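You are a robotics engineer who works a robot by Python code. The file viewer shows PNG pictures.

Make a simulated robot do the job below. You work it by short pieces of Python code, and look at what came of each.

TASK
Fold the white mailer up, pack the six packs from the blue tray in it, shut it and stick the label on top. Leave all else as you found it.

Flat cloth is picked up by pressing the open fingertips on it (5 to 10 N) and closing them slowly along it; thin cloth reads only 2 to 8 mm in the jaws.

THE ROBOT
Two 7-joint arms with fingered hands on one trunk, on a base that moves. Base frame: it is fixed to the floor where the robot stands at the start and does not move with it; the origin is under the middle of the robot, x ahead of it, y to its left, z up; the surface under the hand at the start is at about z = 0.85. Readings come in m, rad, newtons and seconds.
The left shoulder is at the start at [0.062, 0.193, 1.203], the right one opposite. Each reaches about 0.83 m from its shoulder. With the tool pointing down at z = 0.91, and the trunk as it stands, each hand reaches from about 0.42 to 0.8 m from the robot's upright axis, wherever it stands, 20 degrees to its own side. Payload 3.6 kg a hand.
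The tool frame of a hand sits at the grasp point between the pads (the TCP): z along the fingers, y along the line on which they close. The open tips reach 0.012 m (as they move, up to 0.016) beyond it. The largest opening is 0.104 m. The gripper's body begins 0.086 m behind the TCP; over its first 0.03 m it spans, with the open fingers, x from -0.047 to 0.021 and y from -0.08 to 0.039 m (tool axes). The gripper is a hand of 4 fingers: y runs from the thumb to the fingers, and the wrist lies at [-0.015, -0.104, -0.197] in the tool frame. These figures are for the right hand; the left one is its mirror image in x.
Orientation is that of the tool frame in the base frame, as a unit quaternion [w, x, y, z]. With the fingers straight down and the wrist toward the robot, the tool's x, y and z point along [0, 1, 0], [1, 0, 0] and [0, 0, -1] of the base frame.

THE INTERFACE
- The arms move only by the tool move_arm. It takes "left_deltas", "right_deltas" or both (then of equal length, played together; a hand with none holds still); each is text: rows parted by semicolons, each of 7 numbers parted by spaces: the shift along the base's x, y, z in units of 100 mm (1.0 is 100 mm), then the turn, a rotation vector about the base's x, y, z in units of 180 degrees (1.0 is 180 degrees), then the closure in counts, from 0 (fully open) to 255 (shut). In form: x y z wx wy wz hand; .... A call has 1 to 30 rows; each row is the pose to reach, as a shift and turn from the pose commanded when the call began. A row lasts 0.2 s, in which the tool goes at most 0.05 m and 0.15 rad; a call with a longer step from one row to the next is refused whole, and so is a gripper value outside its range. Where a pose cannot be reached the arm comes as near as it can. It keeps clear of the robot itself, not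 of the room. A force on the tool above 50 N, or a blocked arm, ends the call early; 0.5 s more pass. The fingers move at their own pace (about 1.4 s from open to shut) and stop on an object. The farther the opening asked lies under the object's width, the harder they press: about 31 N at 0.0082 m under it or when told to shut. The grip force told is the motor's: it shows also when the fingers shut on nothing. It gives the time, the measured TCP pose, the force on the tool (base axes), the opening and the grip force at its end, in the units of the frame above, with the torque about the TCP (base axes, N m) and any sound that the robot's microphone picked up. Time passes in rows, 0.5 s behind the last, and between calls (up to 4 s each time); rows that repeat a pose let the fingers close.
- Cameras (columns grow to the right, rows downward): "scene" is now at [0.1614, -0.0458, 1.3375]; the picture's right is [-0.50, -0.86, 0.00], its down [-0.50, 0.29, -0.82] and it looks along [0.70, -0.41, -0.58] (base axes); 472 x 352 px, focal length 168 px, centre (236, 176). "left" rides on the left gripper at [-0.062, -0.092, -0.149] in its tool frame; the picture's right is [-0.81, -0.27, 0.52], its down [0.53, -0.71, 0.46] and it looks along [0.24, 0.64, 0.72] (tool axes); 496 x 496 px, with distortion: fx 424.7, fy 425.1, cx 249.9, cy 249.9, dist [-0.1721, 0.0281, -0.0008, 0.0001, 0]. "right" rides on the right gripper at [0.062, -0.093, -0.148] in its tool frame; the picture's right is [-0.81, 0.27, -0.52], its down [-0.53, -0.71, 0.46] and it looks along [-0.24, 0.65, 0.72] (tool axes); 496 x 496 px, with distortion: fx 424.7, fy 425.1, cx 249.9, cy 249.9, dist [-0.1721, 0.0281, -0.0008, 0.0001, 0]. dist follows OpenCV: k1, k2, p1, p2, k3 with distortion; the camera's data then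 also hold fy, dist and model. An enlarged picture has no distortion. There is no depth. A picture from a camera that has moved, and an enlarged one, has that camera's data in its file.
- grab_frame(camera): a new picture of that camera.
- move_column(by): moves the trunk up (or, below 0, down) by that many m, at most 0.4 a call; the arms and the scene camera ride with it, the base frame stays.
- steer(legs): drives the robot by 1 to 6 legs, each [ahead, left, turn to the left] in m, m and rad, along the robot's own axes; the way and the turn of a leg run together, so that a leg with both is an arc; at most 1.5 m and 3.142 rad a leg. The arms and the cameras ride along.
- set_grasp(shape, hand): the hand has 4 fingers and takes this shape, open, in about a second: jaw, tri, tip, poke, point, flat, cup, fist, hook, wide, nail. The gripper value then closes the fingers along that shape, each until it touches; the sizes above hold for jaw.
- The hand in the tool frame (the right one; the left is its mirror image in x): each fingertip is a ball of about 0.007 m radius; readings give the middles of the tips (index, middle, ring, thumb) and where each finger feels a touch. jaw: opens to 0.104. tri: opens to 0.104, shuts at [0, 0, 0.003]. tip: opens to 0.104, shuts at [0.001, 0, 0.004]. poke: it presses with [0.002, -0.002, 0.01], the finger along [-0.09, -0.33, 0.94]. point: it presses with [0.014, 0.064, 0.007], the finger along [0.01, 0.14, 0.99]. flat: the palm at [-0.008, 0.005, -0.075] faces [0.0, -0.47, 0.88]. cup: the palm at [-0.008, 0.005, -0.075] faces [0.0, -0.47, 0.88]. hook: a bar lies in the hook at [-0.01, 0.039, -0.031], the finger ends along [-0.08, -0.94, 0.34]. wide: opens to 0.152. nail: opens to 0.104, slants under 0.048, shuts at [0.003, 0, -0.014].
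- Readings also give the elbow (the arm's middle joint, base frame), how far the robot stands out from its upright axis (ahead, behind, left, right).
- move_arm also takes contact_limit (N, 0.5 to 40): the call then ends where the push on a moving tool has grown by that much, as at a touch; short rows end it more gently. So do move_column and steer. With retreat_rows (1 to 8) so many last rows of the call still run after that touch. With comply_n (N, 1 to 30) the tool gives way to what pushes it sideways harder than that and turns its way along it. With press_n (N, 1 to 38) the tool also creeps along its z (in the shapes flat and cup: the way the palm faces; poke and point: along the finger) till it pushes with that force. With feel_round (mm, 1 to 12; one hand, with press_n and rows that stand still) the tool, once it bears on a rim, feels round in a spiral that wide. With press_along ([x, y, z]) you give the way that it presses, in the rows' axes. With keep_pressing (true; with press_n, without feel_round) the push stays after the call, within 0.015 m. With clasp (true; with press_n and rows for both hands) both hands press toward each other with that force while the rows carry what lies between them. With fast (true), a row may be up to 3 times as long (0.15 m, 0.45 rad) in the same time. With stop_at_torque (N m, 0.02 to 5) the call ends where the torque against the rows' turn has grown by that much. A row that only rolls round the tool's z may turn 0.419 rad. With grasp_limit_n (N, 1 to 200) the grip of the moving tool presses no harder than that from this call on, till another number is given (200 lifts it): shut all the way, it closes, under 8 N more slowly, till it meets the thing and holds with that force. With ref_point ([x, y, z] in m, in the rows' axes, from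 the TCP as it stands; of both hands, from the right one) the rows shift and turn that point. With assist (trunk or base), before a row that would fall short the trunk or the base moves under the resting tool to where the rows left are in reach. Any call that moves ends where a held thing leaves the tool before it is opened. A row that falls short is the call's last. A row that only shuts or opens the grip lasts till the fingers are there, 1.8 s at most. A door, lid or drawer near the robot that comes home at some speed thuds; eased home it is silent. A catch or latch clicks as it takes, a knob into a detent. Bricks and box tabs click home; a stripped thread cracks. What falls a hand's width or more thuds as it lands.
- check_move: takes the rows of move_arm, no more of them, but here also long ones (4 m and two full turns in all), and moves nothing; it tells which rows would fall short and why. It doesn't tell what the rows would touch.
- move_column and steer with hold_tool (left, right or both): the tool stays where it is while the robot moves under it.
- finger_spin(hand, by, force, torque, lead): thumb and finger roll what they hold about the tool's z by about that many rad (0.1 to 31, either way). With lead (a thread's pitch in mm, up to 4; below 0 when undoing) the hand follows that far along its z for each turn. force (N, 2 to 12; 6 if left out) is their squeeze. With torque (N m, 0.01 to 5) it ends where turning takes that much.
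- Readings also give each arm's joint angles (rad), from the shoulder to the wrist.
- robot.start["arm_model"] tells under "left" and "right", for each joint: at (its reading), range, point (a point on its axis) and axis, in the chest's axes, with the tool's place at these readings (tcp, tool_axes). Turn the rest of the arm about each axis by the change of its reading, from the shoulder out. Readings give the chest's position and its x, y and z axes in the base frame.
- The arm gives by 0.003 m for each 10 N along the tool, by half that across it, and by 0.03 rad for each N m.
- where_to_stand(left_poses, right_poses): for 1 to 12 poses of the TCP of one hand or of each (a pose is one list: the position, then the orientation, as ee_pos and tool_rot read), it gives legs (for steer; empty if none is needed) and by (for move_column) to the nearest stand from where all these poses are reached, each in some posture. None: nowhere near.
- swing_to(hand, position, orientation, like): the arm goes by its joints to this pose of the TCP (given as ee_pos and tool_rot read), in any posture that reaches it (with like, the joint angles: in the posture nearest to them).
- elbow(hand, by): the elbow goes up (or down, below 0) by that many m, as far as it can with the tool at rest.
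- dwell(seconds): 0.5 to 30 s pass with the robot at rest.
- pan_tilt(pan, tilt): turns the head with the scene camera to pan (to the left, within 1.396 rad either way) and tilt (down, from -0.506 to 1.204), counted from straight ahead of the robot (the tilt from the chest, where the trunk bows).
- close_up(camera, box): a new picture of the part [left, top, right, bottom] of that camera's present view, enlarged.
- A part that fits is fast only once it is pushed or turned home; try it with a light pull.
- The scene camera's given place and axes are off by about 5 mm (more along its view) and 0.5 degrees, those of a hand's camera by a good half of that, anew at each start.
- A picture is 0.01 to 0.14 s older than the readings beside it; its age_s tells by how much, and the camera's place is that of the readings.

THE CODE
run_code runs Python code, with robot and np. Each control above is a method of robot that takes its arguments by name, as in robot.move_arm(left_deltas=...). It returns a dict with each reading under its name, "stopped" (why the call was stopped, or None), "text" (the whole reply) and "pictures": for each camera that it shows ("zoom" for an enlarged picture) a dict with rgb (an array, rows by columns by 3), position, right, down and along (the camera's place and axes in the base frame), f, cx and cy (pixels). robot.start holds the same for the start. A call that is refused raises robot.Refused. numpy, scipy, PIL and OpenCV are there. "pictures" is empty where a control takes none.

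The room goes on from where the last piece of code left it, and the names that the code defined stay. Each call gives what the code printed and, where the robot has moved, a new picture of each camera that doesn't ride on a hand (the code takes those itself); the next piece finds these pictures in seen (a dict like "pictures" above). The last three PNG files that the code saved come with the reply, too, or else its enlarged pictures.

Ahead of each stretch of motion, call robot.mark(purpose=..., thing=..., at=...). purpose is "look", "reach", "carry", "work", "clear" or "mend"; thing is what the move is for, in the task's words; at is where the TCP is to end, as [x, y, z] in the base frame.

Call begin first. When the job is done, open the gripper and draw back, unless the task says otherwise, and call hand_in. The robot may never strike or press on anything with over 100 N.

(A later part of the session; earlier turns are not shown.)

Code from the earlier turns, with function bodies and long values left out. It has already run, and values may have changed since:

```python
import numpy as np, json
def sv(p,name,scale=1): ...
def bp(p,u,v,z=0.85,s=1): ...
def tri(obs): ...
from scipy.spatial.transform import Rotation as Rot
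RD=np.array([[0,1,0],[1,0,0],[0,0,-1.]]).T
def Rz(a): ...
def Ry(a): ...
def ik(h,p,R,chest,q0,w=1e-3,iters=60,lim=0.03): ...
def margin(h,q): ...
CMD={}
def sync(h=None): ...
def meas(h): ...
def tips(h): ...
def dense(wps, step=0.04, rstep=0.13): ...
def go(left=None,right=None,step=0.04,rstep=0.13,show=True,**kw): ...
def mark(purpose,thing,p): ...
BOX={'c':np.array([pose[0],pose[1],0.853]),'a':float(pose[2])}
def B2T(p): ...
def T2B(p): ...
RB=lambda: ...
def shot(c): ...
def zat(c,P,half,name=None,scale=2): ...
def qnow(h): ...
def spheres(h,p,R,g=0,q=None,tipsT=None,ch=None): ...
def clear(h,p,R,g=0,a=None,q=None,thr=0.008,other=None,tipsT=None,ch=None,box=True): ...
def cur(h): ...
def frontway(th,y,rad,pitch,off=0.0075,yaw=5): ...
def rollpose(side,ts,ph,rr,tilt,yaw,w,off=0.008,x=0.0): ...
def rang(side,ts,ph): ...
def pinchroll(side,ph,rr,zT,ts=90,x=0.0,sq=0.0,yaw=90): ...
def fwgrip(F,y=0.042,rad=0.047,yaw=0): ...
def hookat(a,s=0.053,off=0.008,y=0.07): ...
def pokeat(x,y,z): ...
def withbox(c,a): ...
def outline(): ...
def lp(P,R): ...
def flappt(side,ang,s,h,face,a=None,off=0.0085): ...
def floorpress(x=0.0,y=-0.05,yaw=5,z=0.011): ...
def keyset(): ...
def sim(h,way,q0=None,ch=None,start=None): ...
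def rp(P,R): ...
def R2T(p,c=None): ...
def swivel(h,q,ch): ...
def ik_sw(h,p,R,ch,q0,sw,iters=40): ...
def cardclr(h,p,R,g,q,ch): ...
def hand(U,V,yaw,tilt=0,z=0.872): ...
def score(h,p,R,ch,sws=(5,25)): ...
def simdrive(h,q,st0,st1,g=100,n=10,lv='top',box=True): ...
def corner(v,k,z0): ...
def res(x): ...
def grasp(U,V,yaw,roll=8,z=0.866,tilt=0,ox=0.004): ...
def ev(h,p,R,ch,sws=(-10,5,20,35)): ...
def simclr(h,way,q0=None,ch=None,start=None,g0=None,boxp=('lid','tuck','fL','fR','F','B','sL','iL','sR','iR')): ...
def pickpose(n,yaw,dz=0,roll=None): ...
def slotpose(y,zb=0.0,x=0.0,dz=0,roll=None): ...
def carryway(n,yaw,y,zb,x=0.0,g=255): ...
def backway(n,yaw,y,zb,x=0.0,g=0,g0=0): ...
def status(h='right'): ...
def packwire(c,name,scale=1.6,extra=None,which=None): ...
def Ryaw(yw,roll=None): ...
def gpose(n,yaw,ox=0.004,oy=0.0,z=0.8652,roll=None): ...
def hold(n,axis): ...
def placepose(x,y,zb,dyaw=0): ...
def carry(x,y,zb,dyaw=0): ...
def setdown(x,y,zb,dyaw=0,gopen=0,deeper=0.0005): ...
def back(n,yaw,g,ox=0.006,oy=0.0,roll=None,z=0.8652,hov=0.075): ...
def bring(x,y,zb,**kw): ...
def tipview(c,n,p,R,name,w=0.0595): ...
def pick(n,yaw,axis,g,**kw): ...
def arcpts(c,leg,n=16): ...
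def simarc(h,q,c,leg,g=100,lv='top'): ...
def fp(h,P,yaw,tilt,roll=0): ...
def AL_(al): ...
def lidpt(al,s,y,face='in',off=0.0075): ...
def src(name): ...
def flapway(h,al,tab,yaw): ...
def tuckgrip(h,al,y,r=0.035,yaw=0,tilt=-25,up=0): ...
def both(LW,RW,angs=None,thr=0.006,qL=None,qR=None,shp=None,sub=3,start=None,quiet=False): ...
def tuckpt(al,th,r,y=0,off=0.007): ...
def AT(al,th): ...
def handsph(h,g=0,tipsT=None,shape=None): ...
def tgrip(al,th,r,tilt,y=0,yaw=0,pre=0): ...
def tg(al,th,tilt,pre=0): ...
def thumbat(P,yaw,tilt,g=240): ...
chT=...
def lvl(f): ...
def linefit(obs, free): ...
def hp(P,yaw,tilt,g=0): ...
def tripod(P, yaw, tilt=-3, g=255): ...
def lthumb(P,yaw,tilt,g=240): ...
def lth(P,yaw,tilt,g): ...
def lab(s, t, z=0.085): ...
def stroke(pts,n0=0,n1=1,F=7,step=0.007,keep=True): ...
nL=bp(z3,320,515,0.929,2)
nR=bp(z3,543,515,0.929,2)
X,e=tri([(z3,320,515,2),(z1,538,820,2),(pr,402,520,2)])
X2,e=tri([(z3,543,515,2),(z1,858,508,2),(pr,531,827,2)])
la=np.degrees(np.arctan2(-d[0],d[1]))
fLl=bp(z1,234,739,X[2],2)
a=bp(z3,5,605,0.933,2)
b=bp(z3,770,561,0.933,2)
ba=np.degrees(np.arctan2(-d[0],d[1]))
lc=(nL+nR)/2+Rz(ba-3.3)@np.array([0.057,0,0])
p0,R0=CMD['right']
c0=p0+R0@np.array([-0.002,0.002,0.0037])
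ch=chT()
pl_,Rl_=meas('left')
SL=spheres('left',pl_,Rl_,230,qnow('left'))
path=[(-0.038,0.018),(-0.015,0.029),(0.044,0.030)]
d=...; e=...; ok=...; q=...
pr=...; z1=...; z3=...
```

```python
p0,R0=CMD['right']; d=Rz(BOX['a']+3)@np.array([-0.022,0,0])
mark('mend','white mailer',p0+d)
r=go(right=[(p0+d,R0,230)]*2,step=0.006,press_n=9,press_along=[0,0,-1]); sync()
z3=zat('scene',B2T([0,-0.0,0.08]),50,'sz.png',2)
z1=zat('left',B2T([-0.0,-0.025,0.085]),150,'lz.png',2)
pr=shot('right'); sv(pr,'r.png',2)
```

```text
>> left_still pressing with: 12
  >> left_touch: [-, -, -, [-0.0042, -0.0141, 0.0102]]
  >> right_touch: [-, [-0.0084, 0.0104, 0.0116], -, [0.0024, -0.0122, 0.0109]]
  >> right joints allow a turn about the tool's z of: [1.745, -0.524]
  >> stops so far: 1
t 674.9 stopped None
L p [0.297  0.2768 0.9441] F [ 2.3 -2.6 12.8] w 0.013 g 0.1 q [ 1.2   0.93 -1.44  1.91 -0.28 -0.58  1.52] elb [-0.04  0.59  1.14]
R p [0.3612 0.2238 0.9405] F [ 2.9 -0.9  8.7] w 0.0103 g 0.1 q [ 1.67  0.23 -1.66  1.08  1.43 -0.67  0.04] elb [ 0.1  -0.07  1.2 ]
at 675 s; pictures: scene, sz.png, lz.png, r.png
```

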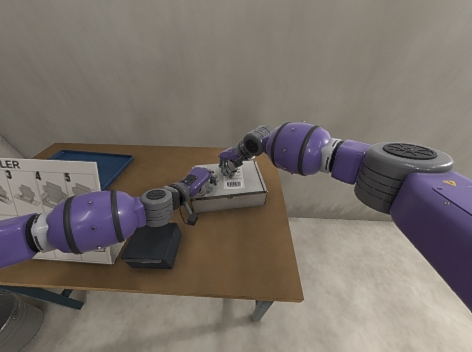

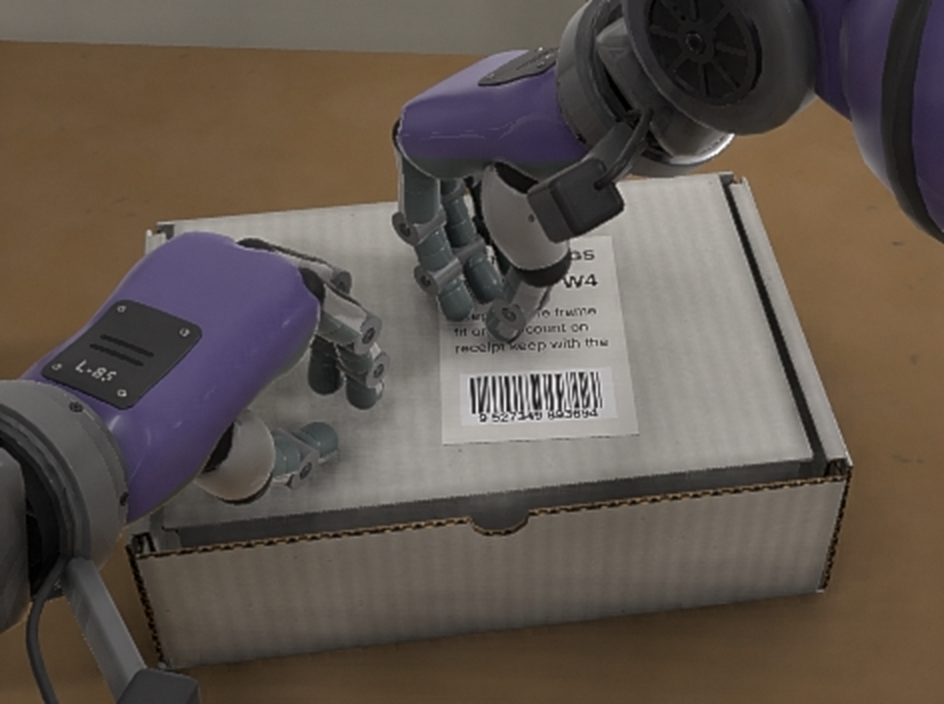

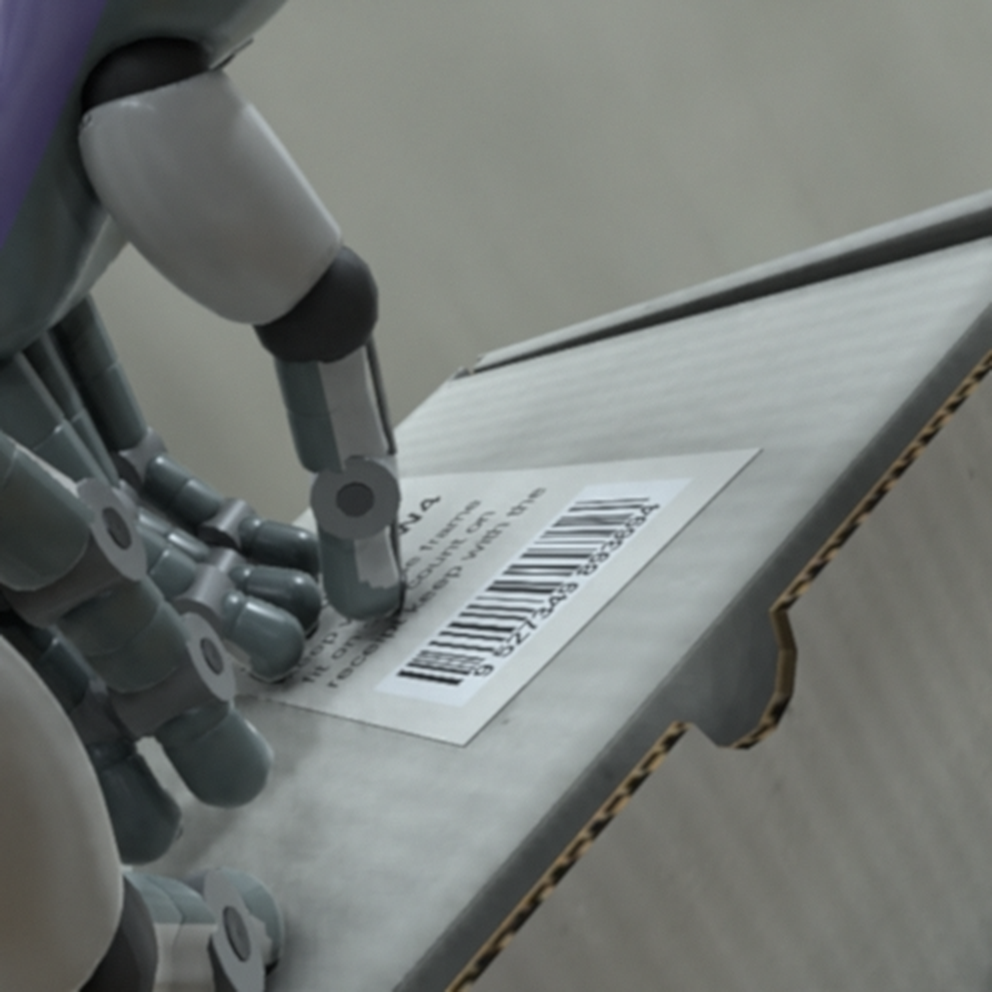

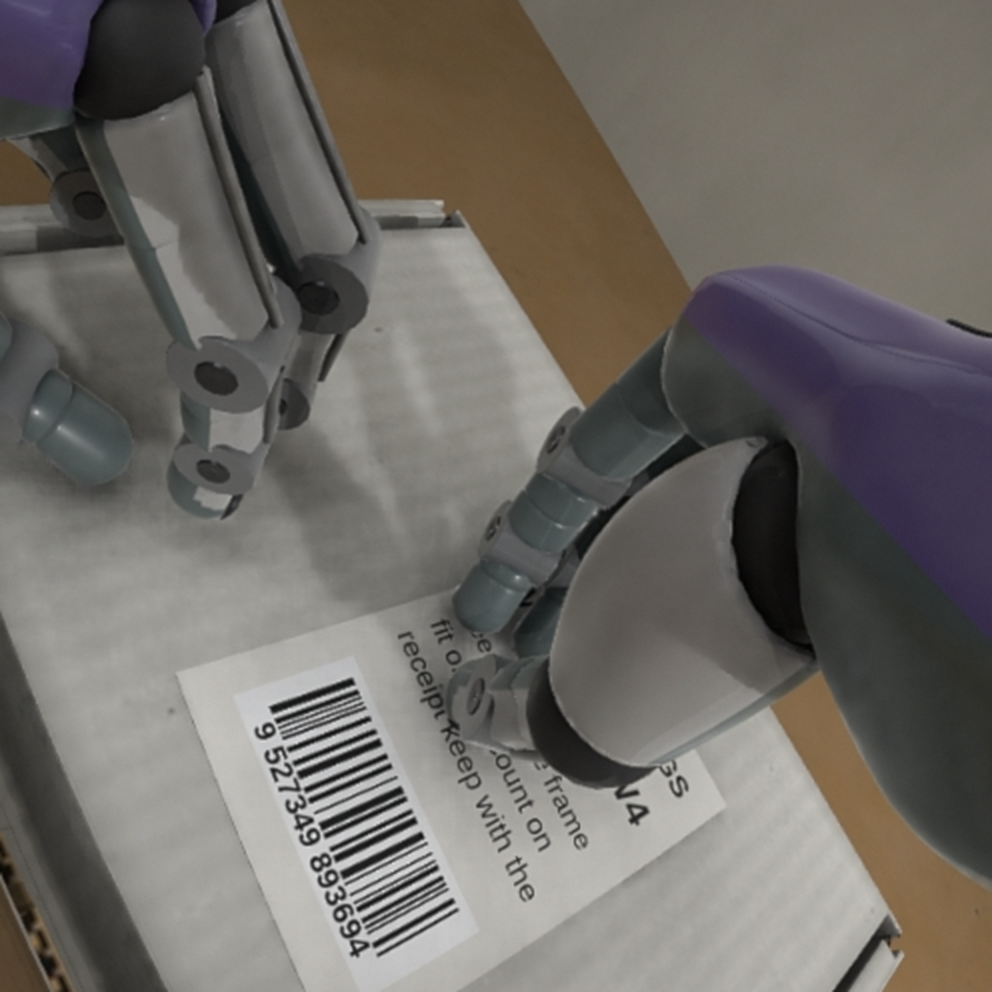

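```python
C={nm:bp(z3,*a,0.933,2) for nm,a in dict(BL=(147,231),BR=(748,179),FR=(852,465),FL=(127,546)).items()}
cen=np.mean(list(C.values()),0); dd=(C['BL']-C['BR'])+(C['FL']-C['FR']); ang=np.degrees(np.arctan2(-dd[0],dd[1])); print(cen,ang)
# same rim corners gave centre x -0.0035 before
BOX['a']=ang; BOX['c']=np.r_[(cen+Rz(ang)@np.array([0.0025,0,0]))[:2],0.853]; print(BOX)
for k,v in C.items(): print(k,T2B(v).round(4))
for nm,a,z in(('lidBL',(172,222),0.930),('lidBR',(720,173),0.930),('lidFR',(812,461),0.927),('lidFL',(161,530),0.927),('wallFtop',(620,495),0.931),('botFR',(822,592),0.85),('botFL',(165,668),0.85)): print(nm,T2B(bp(z3,*a,z,2)).round(4))
print(T2B(tips('right')).round(4),T2B(tips('left')).round(4))
ch=chT()
for yaw in(25,40):
  for tilt in(-2,-10,-18):
    w=thumbat(B2T([0.112,-0.01,0.066]),yaw,tilt,250); q,e=ik('right',w[0],w[1],ch,qnow('right')); w2=thumbat(B2T([0.098,-0.01,0.066]),yaw,tilt,250)
    print(yaw,tilt,round(e,4),margin('right',q).min().round(2),clear('right',*w2,None,q,0.012,None))
for yaw in(-10,-25):
  for tilt in(-50,-62):
    w=hp(B2T([-0.098,0.03,0.062]),BOX['a']+yaw,tilt,250); q,e=ik('left',w[0],w[1],ch,qnow('left'))
    print(yaw,tilt,round(e,4),margin('left',q).min().round(2),clear('left',*w,None,q,0.015,None))
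```

```text
[0.3513 0.2248 0.933 ] 11.131330710647948
{'c': array([0.3537, 0.2253, 0.853 ]), 'a': np.float64(11.131330710647948)}
BL [0.0853 0.1343 0.08  ]
BR [ 0.0844 -0.1346  0.08  ]
FR [-0.0894 -0.1337  0.08  ]
FL [-0.0903  0.1341  0.08  ]
lidBL [0.0936 0.1243 0.077 ]
lidBR [ 0.0942 -0.124   0.077 ]
lidFR [-0.0803 -0.1214  0.074 ]
lidFL [-0.0795  0.1235  0.074 ]
wallFtop [-0.09   -0.0451  0.078 ]
botFR [-0.0862 -0.1332 -0.003 ]
botFL [-0.0856  0.1344 -0.003 ]
[[ 0.0136  0.008   0.0856]
 [ 0.0243 -0.0056  0.084 ]
 [ 0.0338 -0.0164  0.0878]
 [ 0.0002 -0.0094  0.0851]] [[-0.0408  0.0469  0.0942]
 [-0.0294  0.0622  0.0948]
 [-0.061   0.103   0.1325]
 [-0.0523  0.0671  0.0824]]
25 -2 0.0534 0.26 {'B:thumb': -1, 'B:thumbTip': 3, 'lid:thumb': 0, 'lid:thumbTip': 8}
25 -10 0.0243 0.26 {'B:thumb': -3, 'B:thumbTip': 3, 'lid:thumb': -2, 'lid:thumbTip': 8}
25 -18 0.0074 0.16 {'B:thumb': -5, 'B:thumbTip': 3, 'lid:thumb': -4, 'lid:thumbTip': 7}
40 -2 0.0599 0.35 {'B:indexTip': 12, 'B:thumb': -1, 'B:thumbTip': 3, 'lid:thumb': 0, 'lid:thumbTip': 8}
40 -10 0.0524 0.28 {'B:indexTip': 12, 'B:thumb': -2, 'B:thumbTip': 3, 'lid:thumb': -2, 'lid:thumbTip': 7}
40 -18 0.0331 0.28 {'B:indexTip': 11, 'B:thumb': -4, 'B:thumbTip': 3, 'lid:thumb': -3, 'lid:thumbTip': 7}
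-10 -50 0.0 0.63 {'disp:forearm': 8, 'label:forearm': 2, 'F:index': -7, 'F:indexTip': -7, 'F:middle': -7, 'F:middleTip': -6, 'F:ring': -5, 'F:ringTip': -5, 'F:thumb': 9, 'F:thumbTip': 3, 'lid:index': 7, 'lid:indexTip': 9, 'lid:middle': 3, 'lid:middleTip': 7, 'lid:ring': 1, 'lid:ringTip': 4, 'tuck:index': 5, 'tuck:indexTip': 3, 'tuck:middle': 1, 'tuck:middleTip': 0, 'tuck:ring': 0, 'tuck:ringTip': -1, 'tuck:thumbTip': 13}
-10 -62 0.0 0.77 {'table:wrist': 12, 'disp:forearm': 0, 'label:forearm': -12, 'label:elbow': 27, 'F:index': -5, 'F:indexTip': -7, 'F:middle': -7, 'F:middleTip': -7, 'F:ring': -6, 'F:ringTip': -7, 'F:thumb': 9, 'F:thumbTip': 2, 'lid:index': 9, 'lid:indexTip': 9, 'lid:middle': 6, 'lid:middleTip': 7, 'lid:ring': 5, 'lid:ringTip': 5, 'tuck:index': 7, 'tuck:indexTip': 4, 'tuck:middle': 4, 'tuck:middleTip': 1, 'tuck:ring': 3, 'tuck:ringTip': 1, 'tuck:thumbTip': 12}
-25 -50 0.0 0.6 {'disp:wrist': 15, 'disp:forearm': 2, 'label:forearm': -7, 'F:index': -5, 'F:indexTip': -6, 'F:middle': -4, 'F:middleTip': -4, 'F:ring': 1, 'F:ringTip': 2, 'F:thumb': 8, 'F:thumbTip': 3, 'lid:index': 9, 'lid:indexTip': 10, 'lid:middle': 0, 'lid:middleTip': 6, 'lid:ring': -5, 'lid:ringTip': 1, 'tuck:index': 6, 'tuck:indexTip': 5, 'tuck:middle': -1, 'tuck:middleTip': -2, 'tuck:ring': -7, 'tuck:ringTip': -7, 'tuck:thumbTip': 13}
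-25 -62 0.0 0.76 {'table:wrist': 12, 'disp:wrist': 3, 'disp:forearm': -16, 'label:wrist': 21, 'label:forearm': -38, 'F:index': -3, 'F:indexTip': -5, 'F:middle': -7, 'F:middleTip': -5, 'F:ring': -1, 'F:ringTip': 0, 'F:thumb': 8, 'F:thumbTip': 2, 'lid:index': 11, 'lid:indexTip': 11, 'lid:middle': 3, 'lid:middleTip': 5, 'lid:ring': -2, 'lid:ringTip': 1, 'tuck:index': 9, 'tuck:indexTip': 6, 'tuck:middle': 2, 'tuck:middleTip': -1, 'tuck:ring': -4, 'tuck:ringTip': -6, 'tuck:thumbTip': 11}
at 675 s; pictures: none, as the robot has not moved
```

```python
pL,RL=CMD['left']; pR,RR=CMD['right']
LW=[(pL+np.array([0,0,0.014]),RL,230),(pL+np.array([-0.025,0.005,0.035]),RL,230)]
RW=[(pR+np.array([0,0,0.014]),RR,230),(pR+np.array([0.015,-0.035,0.04]),RB()@Rz(35)@Ry(-12)@RD,230)]
both(LW,RW,thr=0.01)
mark('clear','white mailer',RW[-1][0])
r=go(left=LW,right=RW,step=0.02)
z3=zat('scene',B2T([0,-0.0,0.08]),50,'sz.png',2)
z1=zat('left',B2T([-0.0,-0.025,0.085]),190,'lz.png',2)
pr=shot('right'); sv(pr,'r.png',2)
```

```text
0 L [-0.046  0.061  0.105] m0.57 {'lid:thumb': 3, 'lid:thumbTip': -2} | R [ 0.007 -0.003  0.102] m0.63 {'lid:index': 7, 'lid:indexTip': 2, 'lid:middle': 9, 'lid:middleTip': 2, 'lid:ringTip': 6, 'lid:thumb': 9, 'lid:thumbTip': 2} 
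1 L [-0.069  0.071  0.126] m0.44 {} | R [ 0.015 -0.04   0.128] m0.70 {} 
  >> left joints allow a turn about the tool's z of: [5.236, -2.269]
  >> right joints allow a turn about the tool's z of: [0.0, 0.0]
  >> stops so far: 1
t 676.9 stopped None
L p [0.2703 0.2853 0.9704] F [-0.8 -0.1  0.1] w 0.0099 g 0.1 q [ 1.23  1.02 -1.44  2.07 -0.21 -0.66  1.46] elb [-0.06  0.61  1.15]
R p [0.376  0.1876 0.9748] F [-0.5  1.  -0.3] w 0.0115 g 0.1 q [ 1.67  0.41 -1.61  1.27  1.33 -0.55  0.13] elb [ 0.08 -0.12  1.2 ]
at 677 s; pictures: scene, sz.png, lz.png, r.png
```

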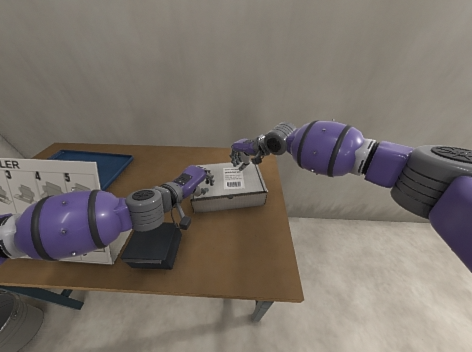

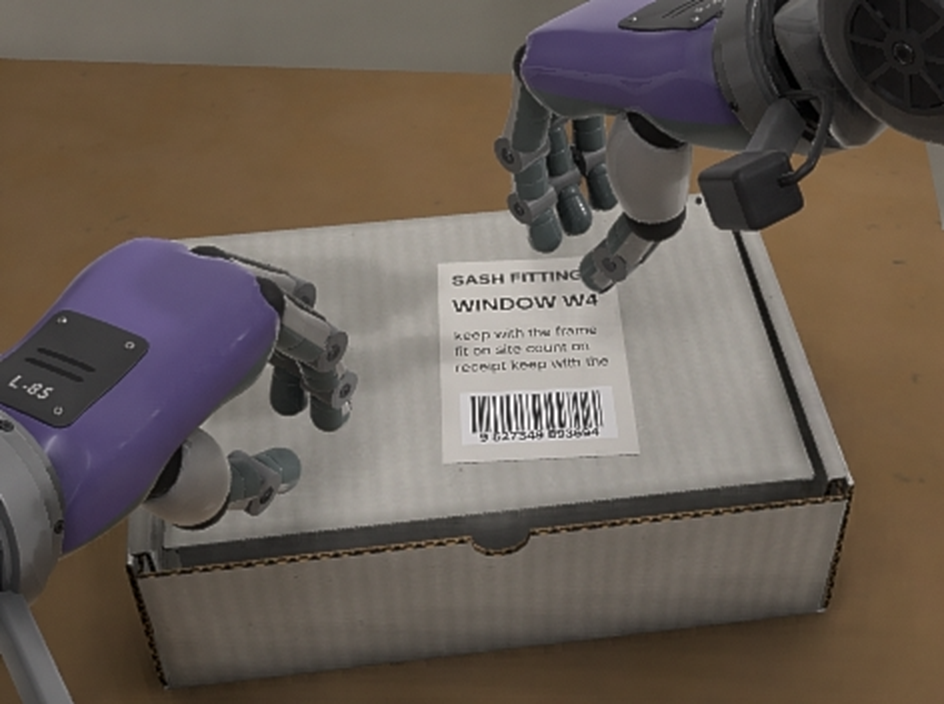

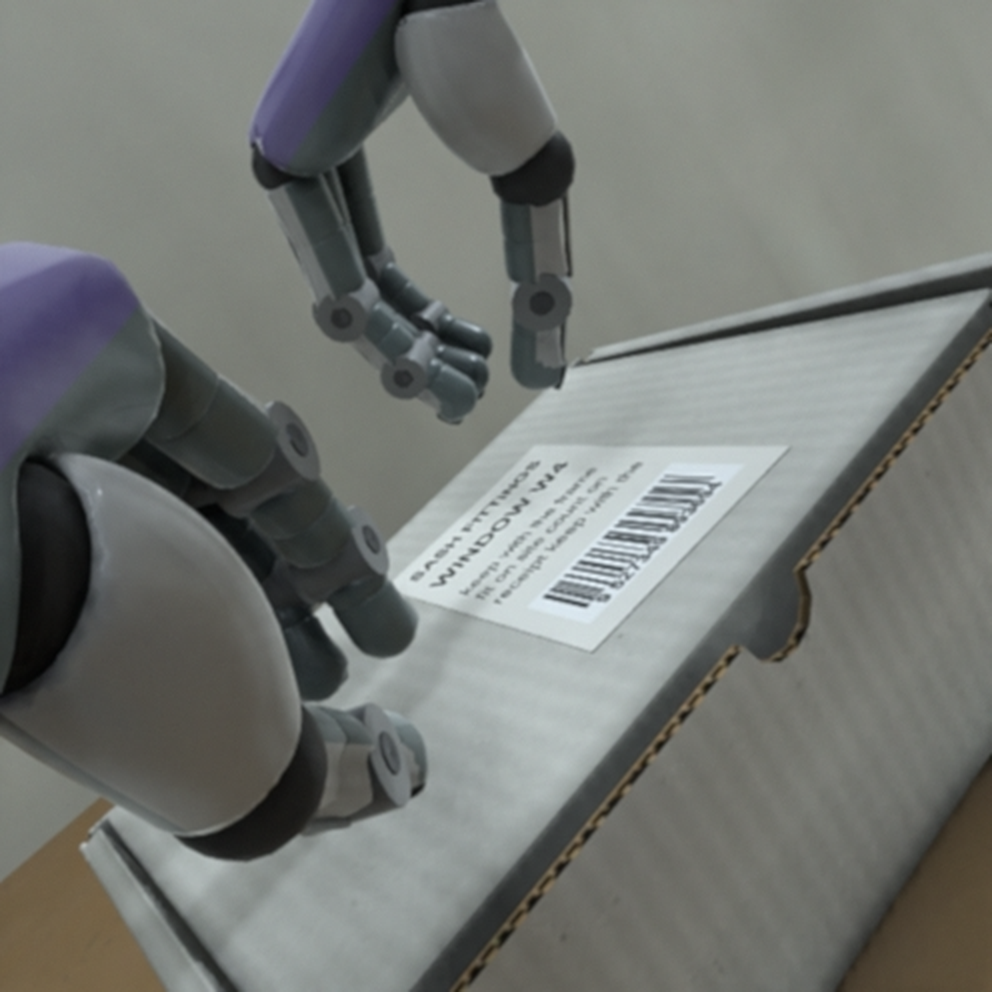

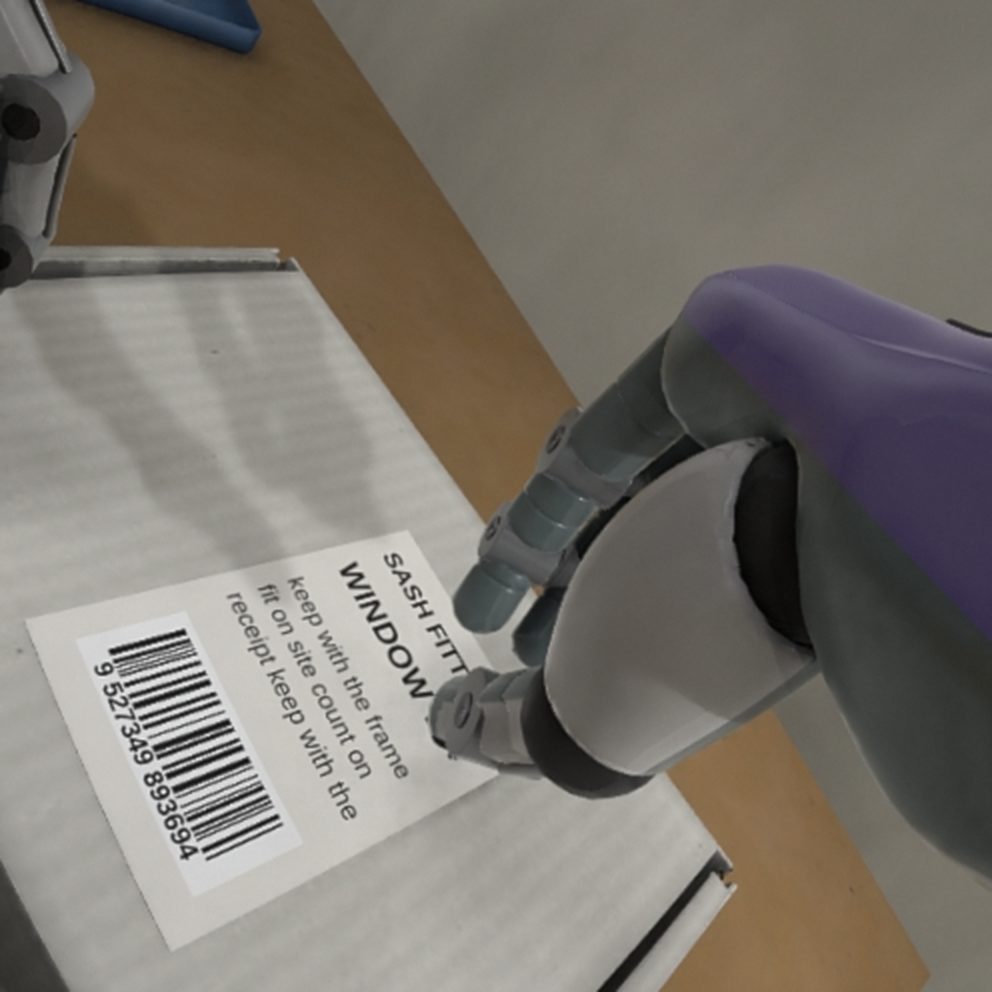

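```python
ch=chT(); print(ch if not hasattr(ch,'shape') else ch.round(3))
def Rx_(a): return Rot.from_euler('x',a,degrees=True).as_matrix()
LO=np.array([-0.091,-0.135,0.0]); HI=np.array([0.096,0.135,0.079])
def bdist(Cb):
    d=np.maximum(np.maximum(LO-Cb,Cb-HI),0); return np.linalg.norm(d,axis=1),Cb-np.clip(Cb,LO,HI)
res=[]; q0=qnow('right')
for y0 in(-0.02,-0.09):
 for yaw in(20,35,50,65,80):
  for tilt in(-10,-20,-30,-40,-50):
   for roll in(-20,0,20):
    R=RB()@Rz(yaw)@Ry(tilt)@Rx_(roll)@RD
    p=B2T([0.125,y0,0.075]); q,e=ik('right',p,R,ch,q0)
    if e>0.02: continue
    C,rr,nm=spheres('right',p,R,250,q,None,ch); Cb=T2B(C); nm=np.array(nm)
    hand=np.array([n not in('forearm','elbow','upper','upperarm') for n in nm])
    tipi=[i for i,n in enumerate(nm) if n.endswith('Tip')]
    dz=0.060-Cb[tipi,2].min(); Cb[:,2]+=dz; Cb[:,0]+=0.03; sx=0.03
    for k in range(90):
        d,v=bdist(Cb); d=d-rr
        if d[hand].min()<=0: break
        Cb[:,0]-=0.001; sx-=0.001
    if k==0: continue
    i=np.where(hand)[0][d[hand].argmin()]; n=v[i]/np.linalg.norm(v[i])
    pc=B2T([0.125+sx,y0,0.075+dz]); q,e=ik('right',pc+RB()@[0.01,0,0],R,ch,q); m=margin('right',q).min()
    if e<1e-3 and m>0.2: res.append((round(float(n[0]),2),round(float(m),2),y0,yaw,tilt,roll,nm[i],T2B(pc).round(3),int(1000*d[nm=='camera'].min())))
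res.sort(key=lambda t:(-t[0],-t[1]))
for t in res[:25]: print(t)
print(len(res),set(nm))
```

```text
(array([-0.2258,  0.1644,  1.2685]), array([[ 0.9538, -0.0036,  0.3004],
       [ 0.0035,  1.    ,  0.0011],
       [-0.3004,  0.    ,  0.9538]]))
(0.77, 0.29, -0.09, 20, -20, -20, np.str_('thumb'), array([ 0.129, -0.09 ,  0.066]), 45)
(0.63, 0.35, -0.09, 20, -30, -20, np.str_('thumb'), array([ 0.137, -0.09 ,  0.067]), 22)
2 {np.str_('elbow'), np.str_('ringP'), np.str_('flange'), np.str_('indexP'), np.str_('thumbTip'), np.str_('camera'), np.str_('ring'), np.str_('palm'), np.str_('middleP'), np.str_('index'), np.str_('forearm'), np.str_('upper'), np.str_('indexTip'), np.str_('wrist'), np.str_('middle'), np.str_('ringTip'), np.str_('middleTip'), np.str_('thenar'), np.str_('thumb')}
at 677 s; pictures: none, as the robot has not moved
```

```python
def search(h,ys,yaws,tilts,rolls,ch):
  res=[]; q0=qnow(h)
  for y0 in ys:
   for yaw in yaws:
    for tilt in tilts:
     for roll in rolls:
      R=RB()@Rz(yaw)@Ry(tilt)@Rx_(roll)@RD
      p=B2T([0.11,y0,0.07]); q,e=ik(h,p,R,ch,q0)
      if e>0.02: continue
      C,rr,nm=spheres(h,p,R,250,q,None,ch); Cb=T2B(C); nm=np.array(nm)
      hand=np.array([n not in('forearm','elbow','upper') for n in nm])
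      tipi=[i for i,n in enumerate(nm) if n.endswith('Tip')]
      dz=0.063-Cb[tipi,2].min(); Cb[:,2]+=dz; Cb[:,0]+=0.04; sx=0.04
      for k in range(90):
        d,v=bdist(Cb); d=d-rr
        if d[hand].min()<=0: break
        Cb[:,0]-=0.001; sx-=0.001
      if k==0: continue
      i=np.where(hand)[0][d[hand].argmin()]; n=v[i]/np.linalg.norm(v[i])
      pc=B2T([0.11+sx,y0,0.07+dz]); q,e=ik(h,pc+RB()@[0.008,0,0],R,ch,q); m=margin(h,q).min()
      if e<1e-3 and m>0.2: res.append((round(float(n[0]),2),round(float(m),2),y0,yaw,tilt,roll,str(nm[i]),T2B(pc).round(3),int(1000*d[nm=='camera'].min()),q.round(2)))
  res.sort(key=lambda t:(-t[0],-t[1])); return res
rs=search('left',(0.03,0.08),(-10,-25,-40,-55),(0,-7,-14,-21),(0,15,-15),ch)
for t in rs[:20]: print(t)
print(len(rs))
rs2=search('right',(-0.02,-0.09),(-10,0,10),(0,-7,-14,-21),(0,-15),ch)
for t in rs2[:8]: print('R',t)
```

```text
(1.0, 0.8, 0.08, -10, -7, -15, 'thumb', array([0.117, 0.08 , 0.069]), 121, array([ 1.66,  0.47, -1.77,  0.89,  1.34, -0.43,  0.71]))
(1.0, 0.75, 0.03, -10, -7, -15, 'thumb', array([0.117, 0.03 , 0.069]), 121, array([ 1.62,  0.35, -1.68,  0.8 ,  1.23, -0.48,  0.77]))
(1.0, 0.7, 0.08, -10, 0, 0, 'thumb', array([0.116, 0.08 , 0.067]), 121, array([ 1.65,  0.32, -1.64,  0.73,  1.14, -0.76,  0.65]))
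(1.0, 0.62, 0.08, -25, 0, 0, 'thumb', array([0.115, 0.08 , 0.067]), 121, array([ 1.7 ,  0.32, -1.8 ,  0.65,  1.61, -0.62,  0.15]))
(1.0, 0.61, 0.08, -25, -7, -15, 'thumb', array([0.115, 0.08 , 0.069]), 121, array([ 1.63,  0.41, -1.71,  0.65,  2.07, -0.51, -0.24]))
(1.0, 0.51, 0.03, -25, -7, -15, 'thumb', array([0.115, 0.03 , 0.069]), 121, array([ 1.63,  0.28, -1.73,  0.55,  2.04, -0.5 , -0.18]))
(1.0, 0.5, 0.03, -10, 0, 0, 'thumb', array([0.116, 0.03 , 0.067]), 121, array([ 1.63,  0.14, -1.58,  0.54,  1.12, -0.77,  0.61]))
(1.0, 0.43, 0.03, -25, 0, 0, 'thumb', array([0.115, 0.03 , 0.067]), 121, array([ 1.66,  0.15, -1.71,  0.46,  1.56, -0.66,  0.11]))
(1.0, 0.38, 0.08, -40, 0, 0, 'thumb', array([0.113, 0.08 , 0.067]), 121, array([ 1.69,  0.25, -1.85,  0.42,  2.12, -0.68, -0.54]))
(0.98, 0.7, 0.08, -25, 0, 15, 'thumb', array([0.116, 0.08 , 0.068]), 99, array([ 1.69,  0.29, -1.76,  0.78,  1.07, -0.74,  0.46]))
(0.98, 0.6, 0.08, -40, 0, 15, 'thumb', array([0.115, 0.08 , 0.068]), 99, array([ 1.76,  0.33, -1.96,  0.79,  1.48, -0.54,  0.06]))
(0.98, 0.59, 0.08, -10, 0, 15, 'thumb', array([0.117, 0.08 , 0.068]), 99, array([ 1.64,  0.19, -1.62,  0.65,  0.87, -0.92,  0.68]))
(0.98, 0.58, 0.03, -40, 0, 15, 'thumb', array([0.115, 0.03 , 0.068]), 99, array([ 1.71,  0.18, -1.88,  0.63,  1.45, -0.59,  0.04]))
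(0.98, 0.54, 0.08, -55, 0, 15, 'thumb', array([0.113, 0.08 , 0.068]), 99, array([ 1.77,  0.33, -2.02,  0.71,  2.02, -0.5 , -0.61]))
(0.98, 0.52, 0.03, -25, 0, 15, 'thumb', array([0.116, 0.03 , 0.068]), 99, array([ 1.66,  0.12, -1.7 ,  0.57,  1.08, -0.76,  0.4 ]))
(0.98, 0.52, 0.03, -55, 0, 15, 'thumb', array([0.113, 0.03 , 0.068]), 99, array([ 1.74,  0.18, -2.  ,  0.56,  2.01, -0.53, -0.59]))
(0.94, 0.94, 0.08, -10, -21, -15, 'thumb', array([0.123, 0.08 , 0.069]), 87, array([ 1.52,  0.56, -1.62,  1.05,  0.48, -0.32,  1.35]))
(0.94, 0.88, 0.08, -25, -21, 15, 'thumb', array([0.125, 0.08 , 0.069]), 55, array([ 1.52,  0.48, -1.6 ,  1.1 ,  0.27, -0.63,  1.09]))
(0.94, 0.84, 0.03, -10, -21, -15, 'thumb', array([0.123, 0.03 , 0.069]), 87, array([ 1.5 ,  0.44, -1.57,  0.98,  0.45, -0.38,  1.34]))
(0.94, 0.79, 0.03, -40, -21, 15, 'thumb', array([0.123, 0.03 , 0.069]), 55, array([ 1.61,  0.41, -1.78,  0.98,  0.44, -0.33,  0.96]))
64
R (0.94, 0.36, -0.09, 10, -21, -15, 'thumb', array([ 0.125, -0.09 ,  0.069]), 55, array([ 1.52, -0.04, -1.55,  0.49,  0.41, -0.46,  0.85]))
R (0.93, 0.2, -0.09, 0, -21, -15, 'thumb', array([ 0.124, -0.09 ,  0.069]), 55, array([ 1.52, -0.2 , -1.52,  0.26,  0.32, -0.53,  0.98]))
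R (0.9, 0.38, -0.09, 10, -21, 0, 'thumb', array([ 0.124, -0.09 ,  0.069]), 76, array([ 1.55,  0.01, -1.6 ,  0.41,  1.24, -0.25,  0.24]))
R (0.9, 0.33, -0.09, -10, -21, 0, 'thumb', array([ 0.124, -0.09 ,  0.069]), 76, array([ 1.5 , -0.07, -1.43,  0.45,  0.33, -0.56,  1.14]))
R (0.89, 0.41, -0.09, 0, -21, 0, 'thumb', array([ 0.124, -0.09 ,  0.069]), 76, array([ 1.51,  0.  , -1.49,  0.51,  0.56, -0.41,  0.9 ]))
at 677 s; pictures: none, as the robot has not moved
```

```python
q0=qnow('right')
for yaw in(0,10,20,30):
  for tilt in(-30,-42,-54):
    R=RB()@Rz(yaw)@Ry(tilt)@RD; p=B2T([-0.11,0.025,0.058]); q,e=ik('right',p,R,ch,q0)
    C,rr,nm=spheres('right',p,R,250,q,None,ch); Cb=T2B(C); nm=np.array(nm); Cb[:,0]-=0.03; sx=-0.03
    for k in range(90):
        d,v=bdist(Cb); d=d-rr
        if d.min()<=0: break
        Cb[:,0]+=0.001; sx+=0.001
    i=d.argmin(); o=np.argsort(d)[:4]
    print(yaw,tilt,round(e,4),margin('right',q).min().round(2),'x',round(-0.11+sx,3),nm[i],Cb[i].round(3),[(str(nm[j]),int(d[j]*1000)) for j in o],clear('right',B2T([-0.11+sx-0.005,0.025,0.058]),R,250,None,q,-0.05+0.05,None,None,ch,False))
```

```text
0 -30 0.0 0.66 x -0.111 middle [-0.098  0.014  0.077] [('middle', 0), ('ring', 0), ('middle', 0), ('ring', 1)] {}
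0 -42 0.0 0.71 x -0.107 middle [-0.098  0.014  0.079] [('middle', 0), ('middle', 0), ('indexTip', 0), ('middleTip', 0)] {}
0 -54 0.0001 0.65 x -0.105 indexTip [-0.097  0.031  0.062] [('indexTip', 0), ('middleTip', 0), ('middle', 0), ('index', 1)] {}
10 -30 0.0 0.63 x -0.115 ring [-0.097 -0.001  0.082] [('ring', 0), ('ring', 0), ('middle', 1), ('middle', 2)] {}
10 -42 0.0 0.68 x -0.11 ring [-0.098 -0.002  0.078] [('ring', 0), ('ring', 0), ('ring', 0), ('ringTip', 0)] {}
10 -54 0.0 0.62 x -0.108 ringTip [-0.098 -0.002  0.065] [('ringTip', 0), ('middleTip', 0), ('ring', 0), ('ring', 1)] {}
20 -30 0.0 0.63 x -0.12 ring [-0.098  0.003  0.082] [('ring', 0), ('ring', 1), ('ring', 2), ('ring', 3)] {}
20 -42 0.0 0.68 x -0.115 ring [-0.098  0.001  0.078] [('ring', 0), ('ring', 0), ('ring', 0), ('ringTip', 1)] {}
20 -54 0.0 0.57 x -0.112 ringTip [-0.097  0.001  0.065] [('ringTip', 0), ('ring', 0), ('ring', 0), ('middleTip', 2)] {}
30 -30 0.0 0.67 x -0.123 ring [-0.097  0.007  0.082] [('ring', 0), ('ring', 0), ('ring', 2), ('ring', 2)] {}
30 -42 0.0 0.72 x -0.119 ring [-0.098  0.004  0.078] [('ring', 0), ('ring', 0), ('ring', 1), ('ringTip', 1)] {}
30 -54 0.0001 0.73 x -0.116 ringTip [-0.097  0.003  0.065] [('ringTip', 0), ('ring', 0), ('ring', 0), ('ring', 3)] {}
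at 677 s; pictures: none, as the robot has not moved
```

```python
def P_(x,y,z,yaw,tilt,roll=0,g=250): return (B2T([x,y,z]),RB()@Rz(yaw)@Ry(tilt)@Rx_(roll)@RD,g)
print(Rot.from_matrix(RB().T@CMD['left'][1]@RD.T).as_euler('ZYX',degrees=True).round(1))
LW=[P_(-0.01,0.085,0.13,-29,-24,-2,240),P_(0.07,0.06,0.125,-22,-13,-5,250),P_(0.122,0.035,0.108,-16,-6,-8),P_(0.126,0.03,0.069,-15,-5,-8)]
RW=[P_(-0.055,-0.06,0.13,26,-22,0,240),P_(-0.115,-0.035,0.112,16,-34),P_(-0.122,0.01,0.08,8,-44),P_(-0.111,0.028,0.052,5,-48)]
qL,qR=both(LW,RW,thr=0.02,sub=4)
ch=chT(); a,b=qnow('left'),qnow('right'); S=dense({'left':LW,'right':RW},0.02,0.06); mn=[]
for l,r_ in zip(S['left'],S['right']):
    a,_=ik('left',*l[:2],ch,a); b,_=ik('right',*r_[:2],ch,b); SL=spheres('left',*l,a); SR=spheres('right',*r_,b)
    D=np.linalg.norm(SL[0][:,None]-SR[0][None],axis=2)-SL[1][:,None]-SR[1][None]
    mn.append((int(D.min()*1000),int(1000*(bdist(T2B(SL[0]))[0]-SL[1]).min()),int(1000*(bdist(T2B(SR[0]))[0]-SR[1]).min())))
print(mn)
```

```text
[-34.6 -33.6  -0. ]
0 L [-0.01   0.085  0.13 ] m0.47 {} | R [-0.055 -0.06   0.13 ] m0.71 {} 
1 L [0.07  0.06  0.125] m0.73 {} | R [-0.115 -0.035  0.112] m0.44 {} 
2 L [0.122 0.035 0.108] m0.78 {} | R [-0.122  0.01   0.08 ] m0.46 {'F:indexTip': 13, 'F:middleTip': 11, 'F:middle': 16, 'F:ringTip': 12, 'F:index': 17, 'F:ring': 16} 
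3 L [0.126 0.03  0.069] m0.67 {'B:thumb': 15, 'B:thumbTip': 20, 'lid:thumb': 16} | R [-0.111  0.028  0.052] m0.62 {'F:index': 4, 'F:indexTip': 3, 'F:middle': 1, 'F:middleTip': 1, 'F:ring': 1, 'F:ringTip': 2, 'tuck:middle': 12, 'tuck:middleTip': 11, 'tuck:ring': 12, 'tuck:ringTip': 12, 'F:thumbTip': 15, 'lid:middle': 15, 'lid:middleTip': 20, 'lid:ring': 14, 'lid:ringTip': 19, 'tuck:index': 14, 'tuck:indexTip': 13, 'F:indexP': 12, 'F:ringP': 10, 'F:middleP': 18, 'lid:index': 19, 'lid:ringP': 17, 'tuck:ringP': 16} 
[(89, 31, 36), (84, 33, 36), (91, 35, 36), (108, 36, 37), (114, 36, 33), (111, 35, 29), (95, 35, 26), (90, 34, 27), (96, 34, 29), (100, 30, 23), (111, 26, 18), (126, 22, 14), (142, 23, 14), (137, 13, 8), (133, 8, 3)]
at 677 s; pictures: none, as the robot has not moved
```

```python
RW[-1]=P_(-0.112,0.028,0.052,5,-48)
mark('mend','white mailer',LW[-1][0])
r=go(left=LW,right=RW,step=0.03,rstep=0.1)
if not r.get('bad'):
    w=P_(0.096,0.03,0.069,-15,-5,-8)
    mark('mend','white mailer',w[0])
    r=go(left=[w],step=0.003,contact_limit=8); sync()
print(T2B(tips('left')).round(4),T2B(tips('right')).round(4))
z3=zat('scene',B2T([0,-0.0,0.08]),55,'sz.png',2)
pl=shot('left'); sv(pl,'l.png',2)
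pr=shot('right'); sv(pr,'r.png',2)
```

```text
>> left joints allow a turn about the tool's z of: [0.0, -0.698]
  >> right joints allow a turn about the tool's z of: [1.396, -2.269]
  >> stops so far: 1
t 680.2 stopped None
L p [0.4722 0.2819 0.9127] F [ 0.4  0.  -0.5] w 0.0025 g 0.1 q [ 1.61  0.26 -1.65  0.65  1.33 -0.56  0.5 ] elb [0.09 0.41 1.18]
R p [0.2365 0.2294 0.9006] F [-0.1 -0.   0.3] w 0.0024 g 0.1 q [ 0.72  0.36 -1.27  1.74 -0.99 -0.94  1.56] elb [-0.08 -0.11  0.99]
  >> left_touch: [-, -, -, [-0.003, -0.0275, -0.0157]]
  >> right_touch: [-, [-0.013, 0.0256, -0.0003], -, -]
  >> left joints allow a turn about the tool's z of: [0.0, -0.873]
  >> stops so far: 1
  >> stopped in row 10 (left hand): the force on the tool changed by as much as was asked; the commanded pose now lies on the row's line, as far along as the tool got
t 682.7 stopped stopped in row 10 (left hand): the force on the tool changed by as much as was asked; the commanded pose now lies on the row's line, as far along as the tool got
L p [0.4501 0.2796 0.9159] F [6.1 1.9 1.1] w 0.0029 g 0.1 q [ 1.66  0.37 -1.75  0.89  1.19 -0.57  0.75] elb [0.09 0.44 1.19]
R p [0.2354 0.2302 0.9002] F [-4.5 -0.9  0. ] w 0.0018 g 0.0 q [ 0.72  0.36 -1.27  1.75 -0.99 -0.95  1.56] elb [-0.08 -0.11  0.99]
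[[0.1101 0.0227 0.0609]
 [0.1142 0.0407 0.059 ]
 [0.1031 0.0692 0.1127]
 [0.0953 0.0359 0.0591]] [[-0.1071  0.0336  0.0504]
 [-0.1078  0.0177  0.0494]
 [-0.1067  0.0016  0.0533]
 [-0.1199  0.0277  0.0385]]
at 683 s; pictures: scene, sz.png, l.png, r.png
```

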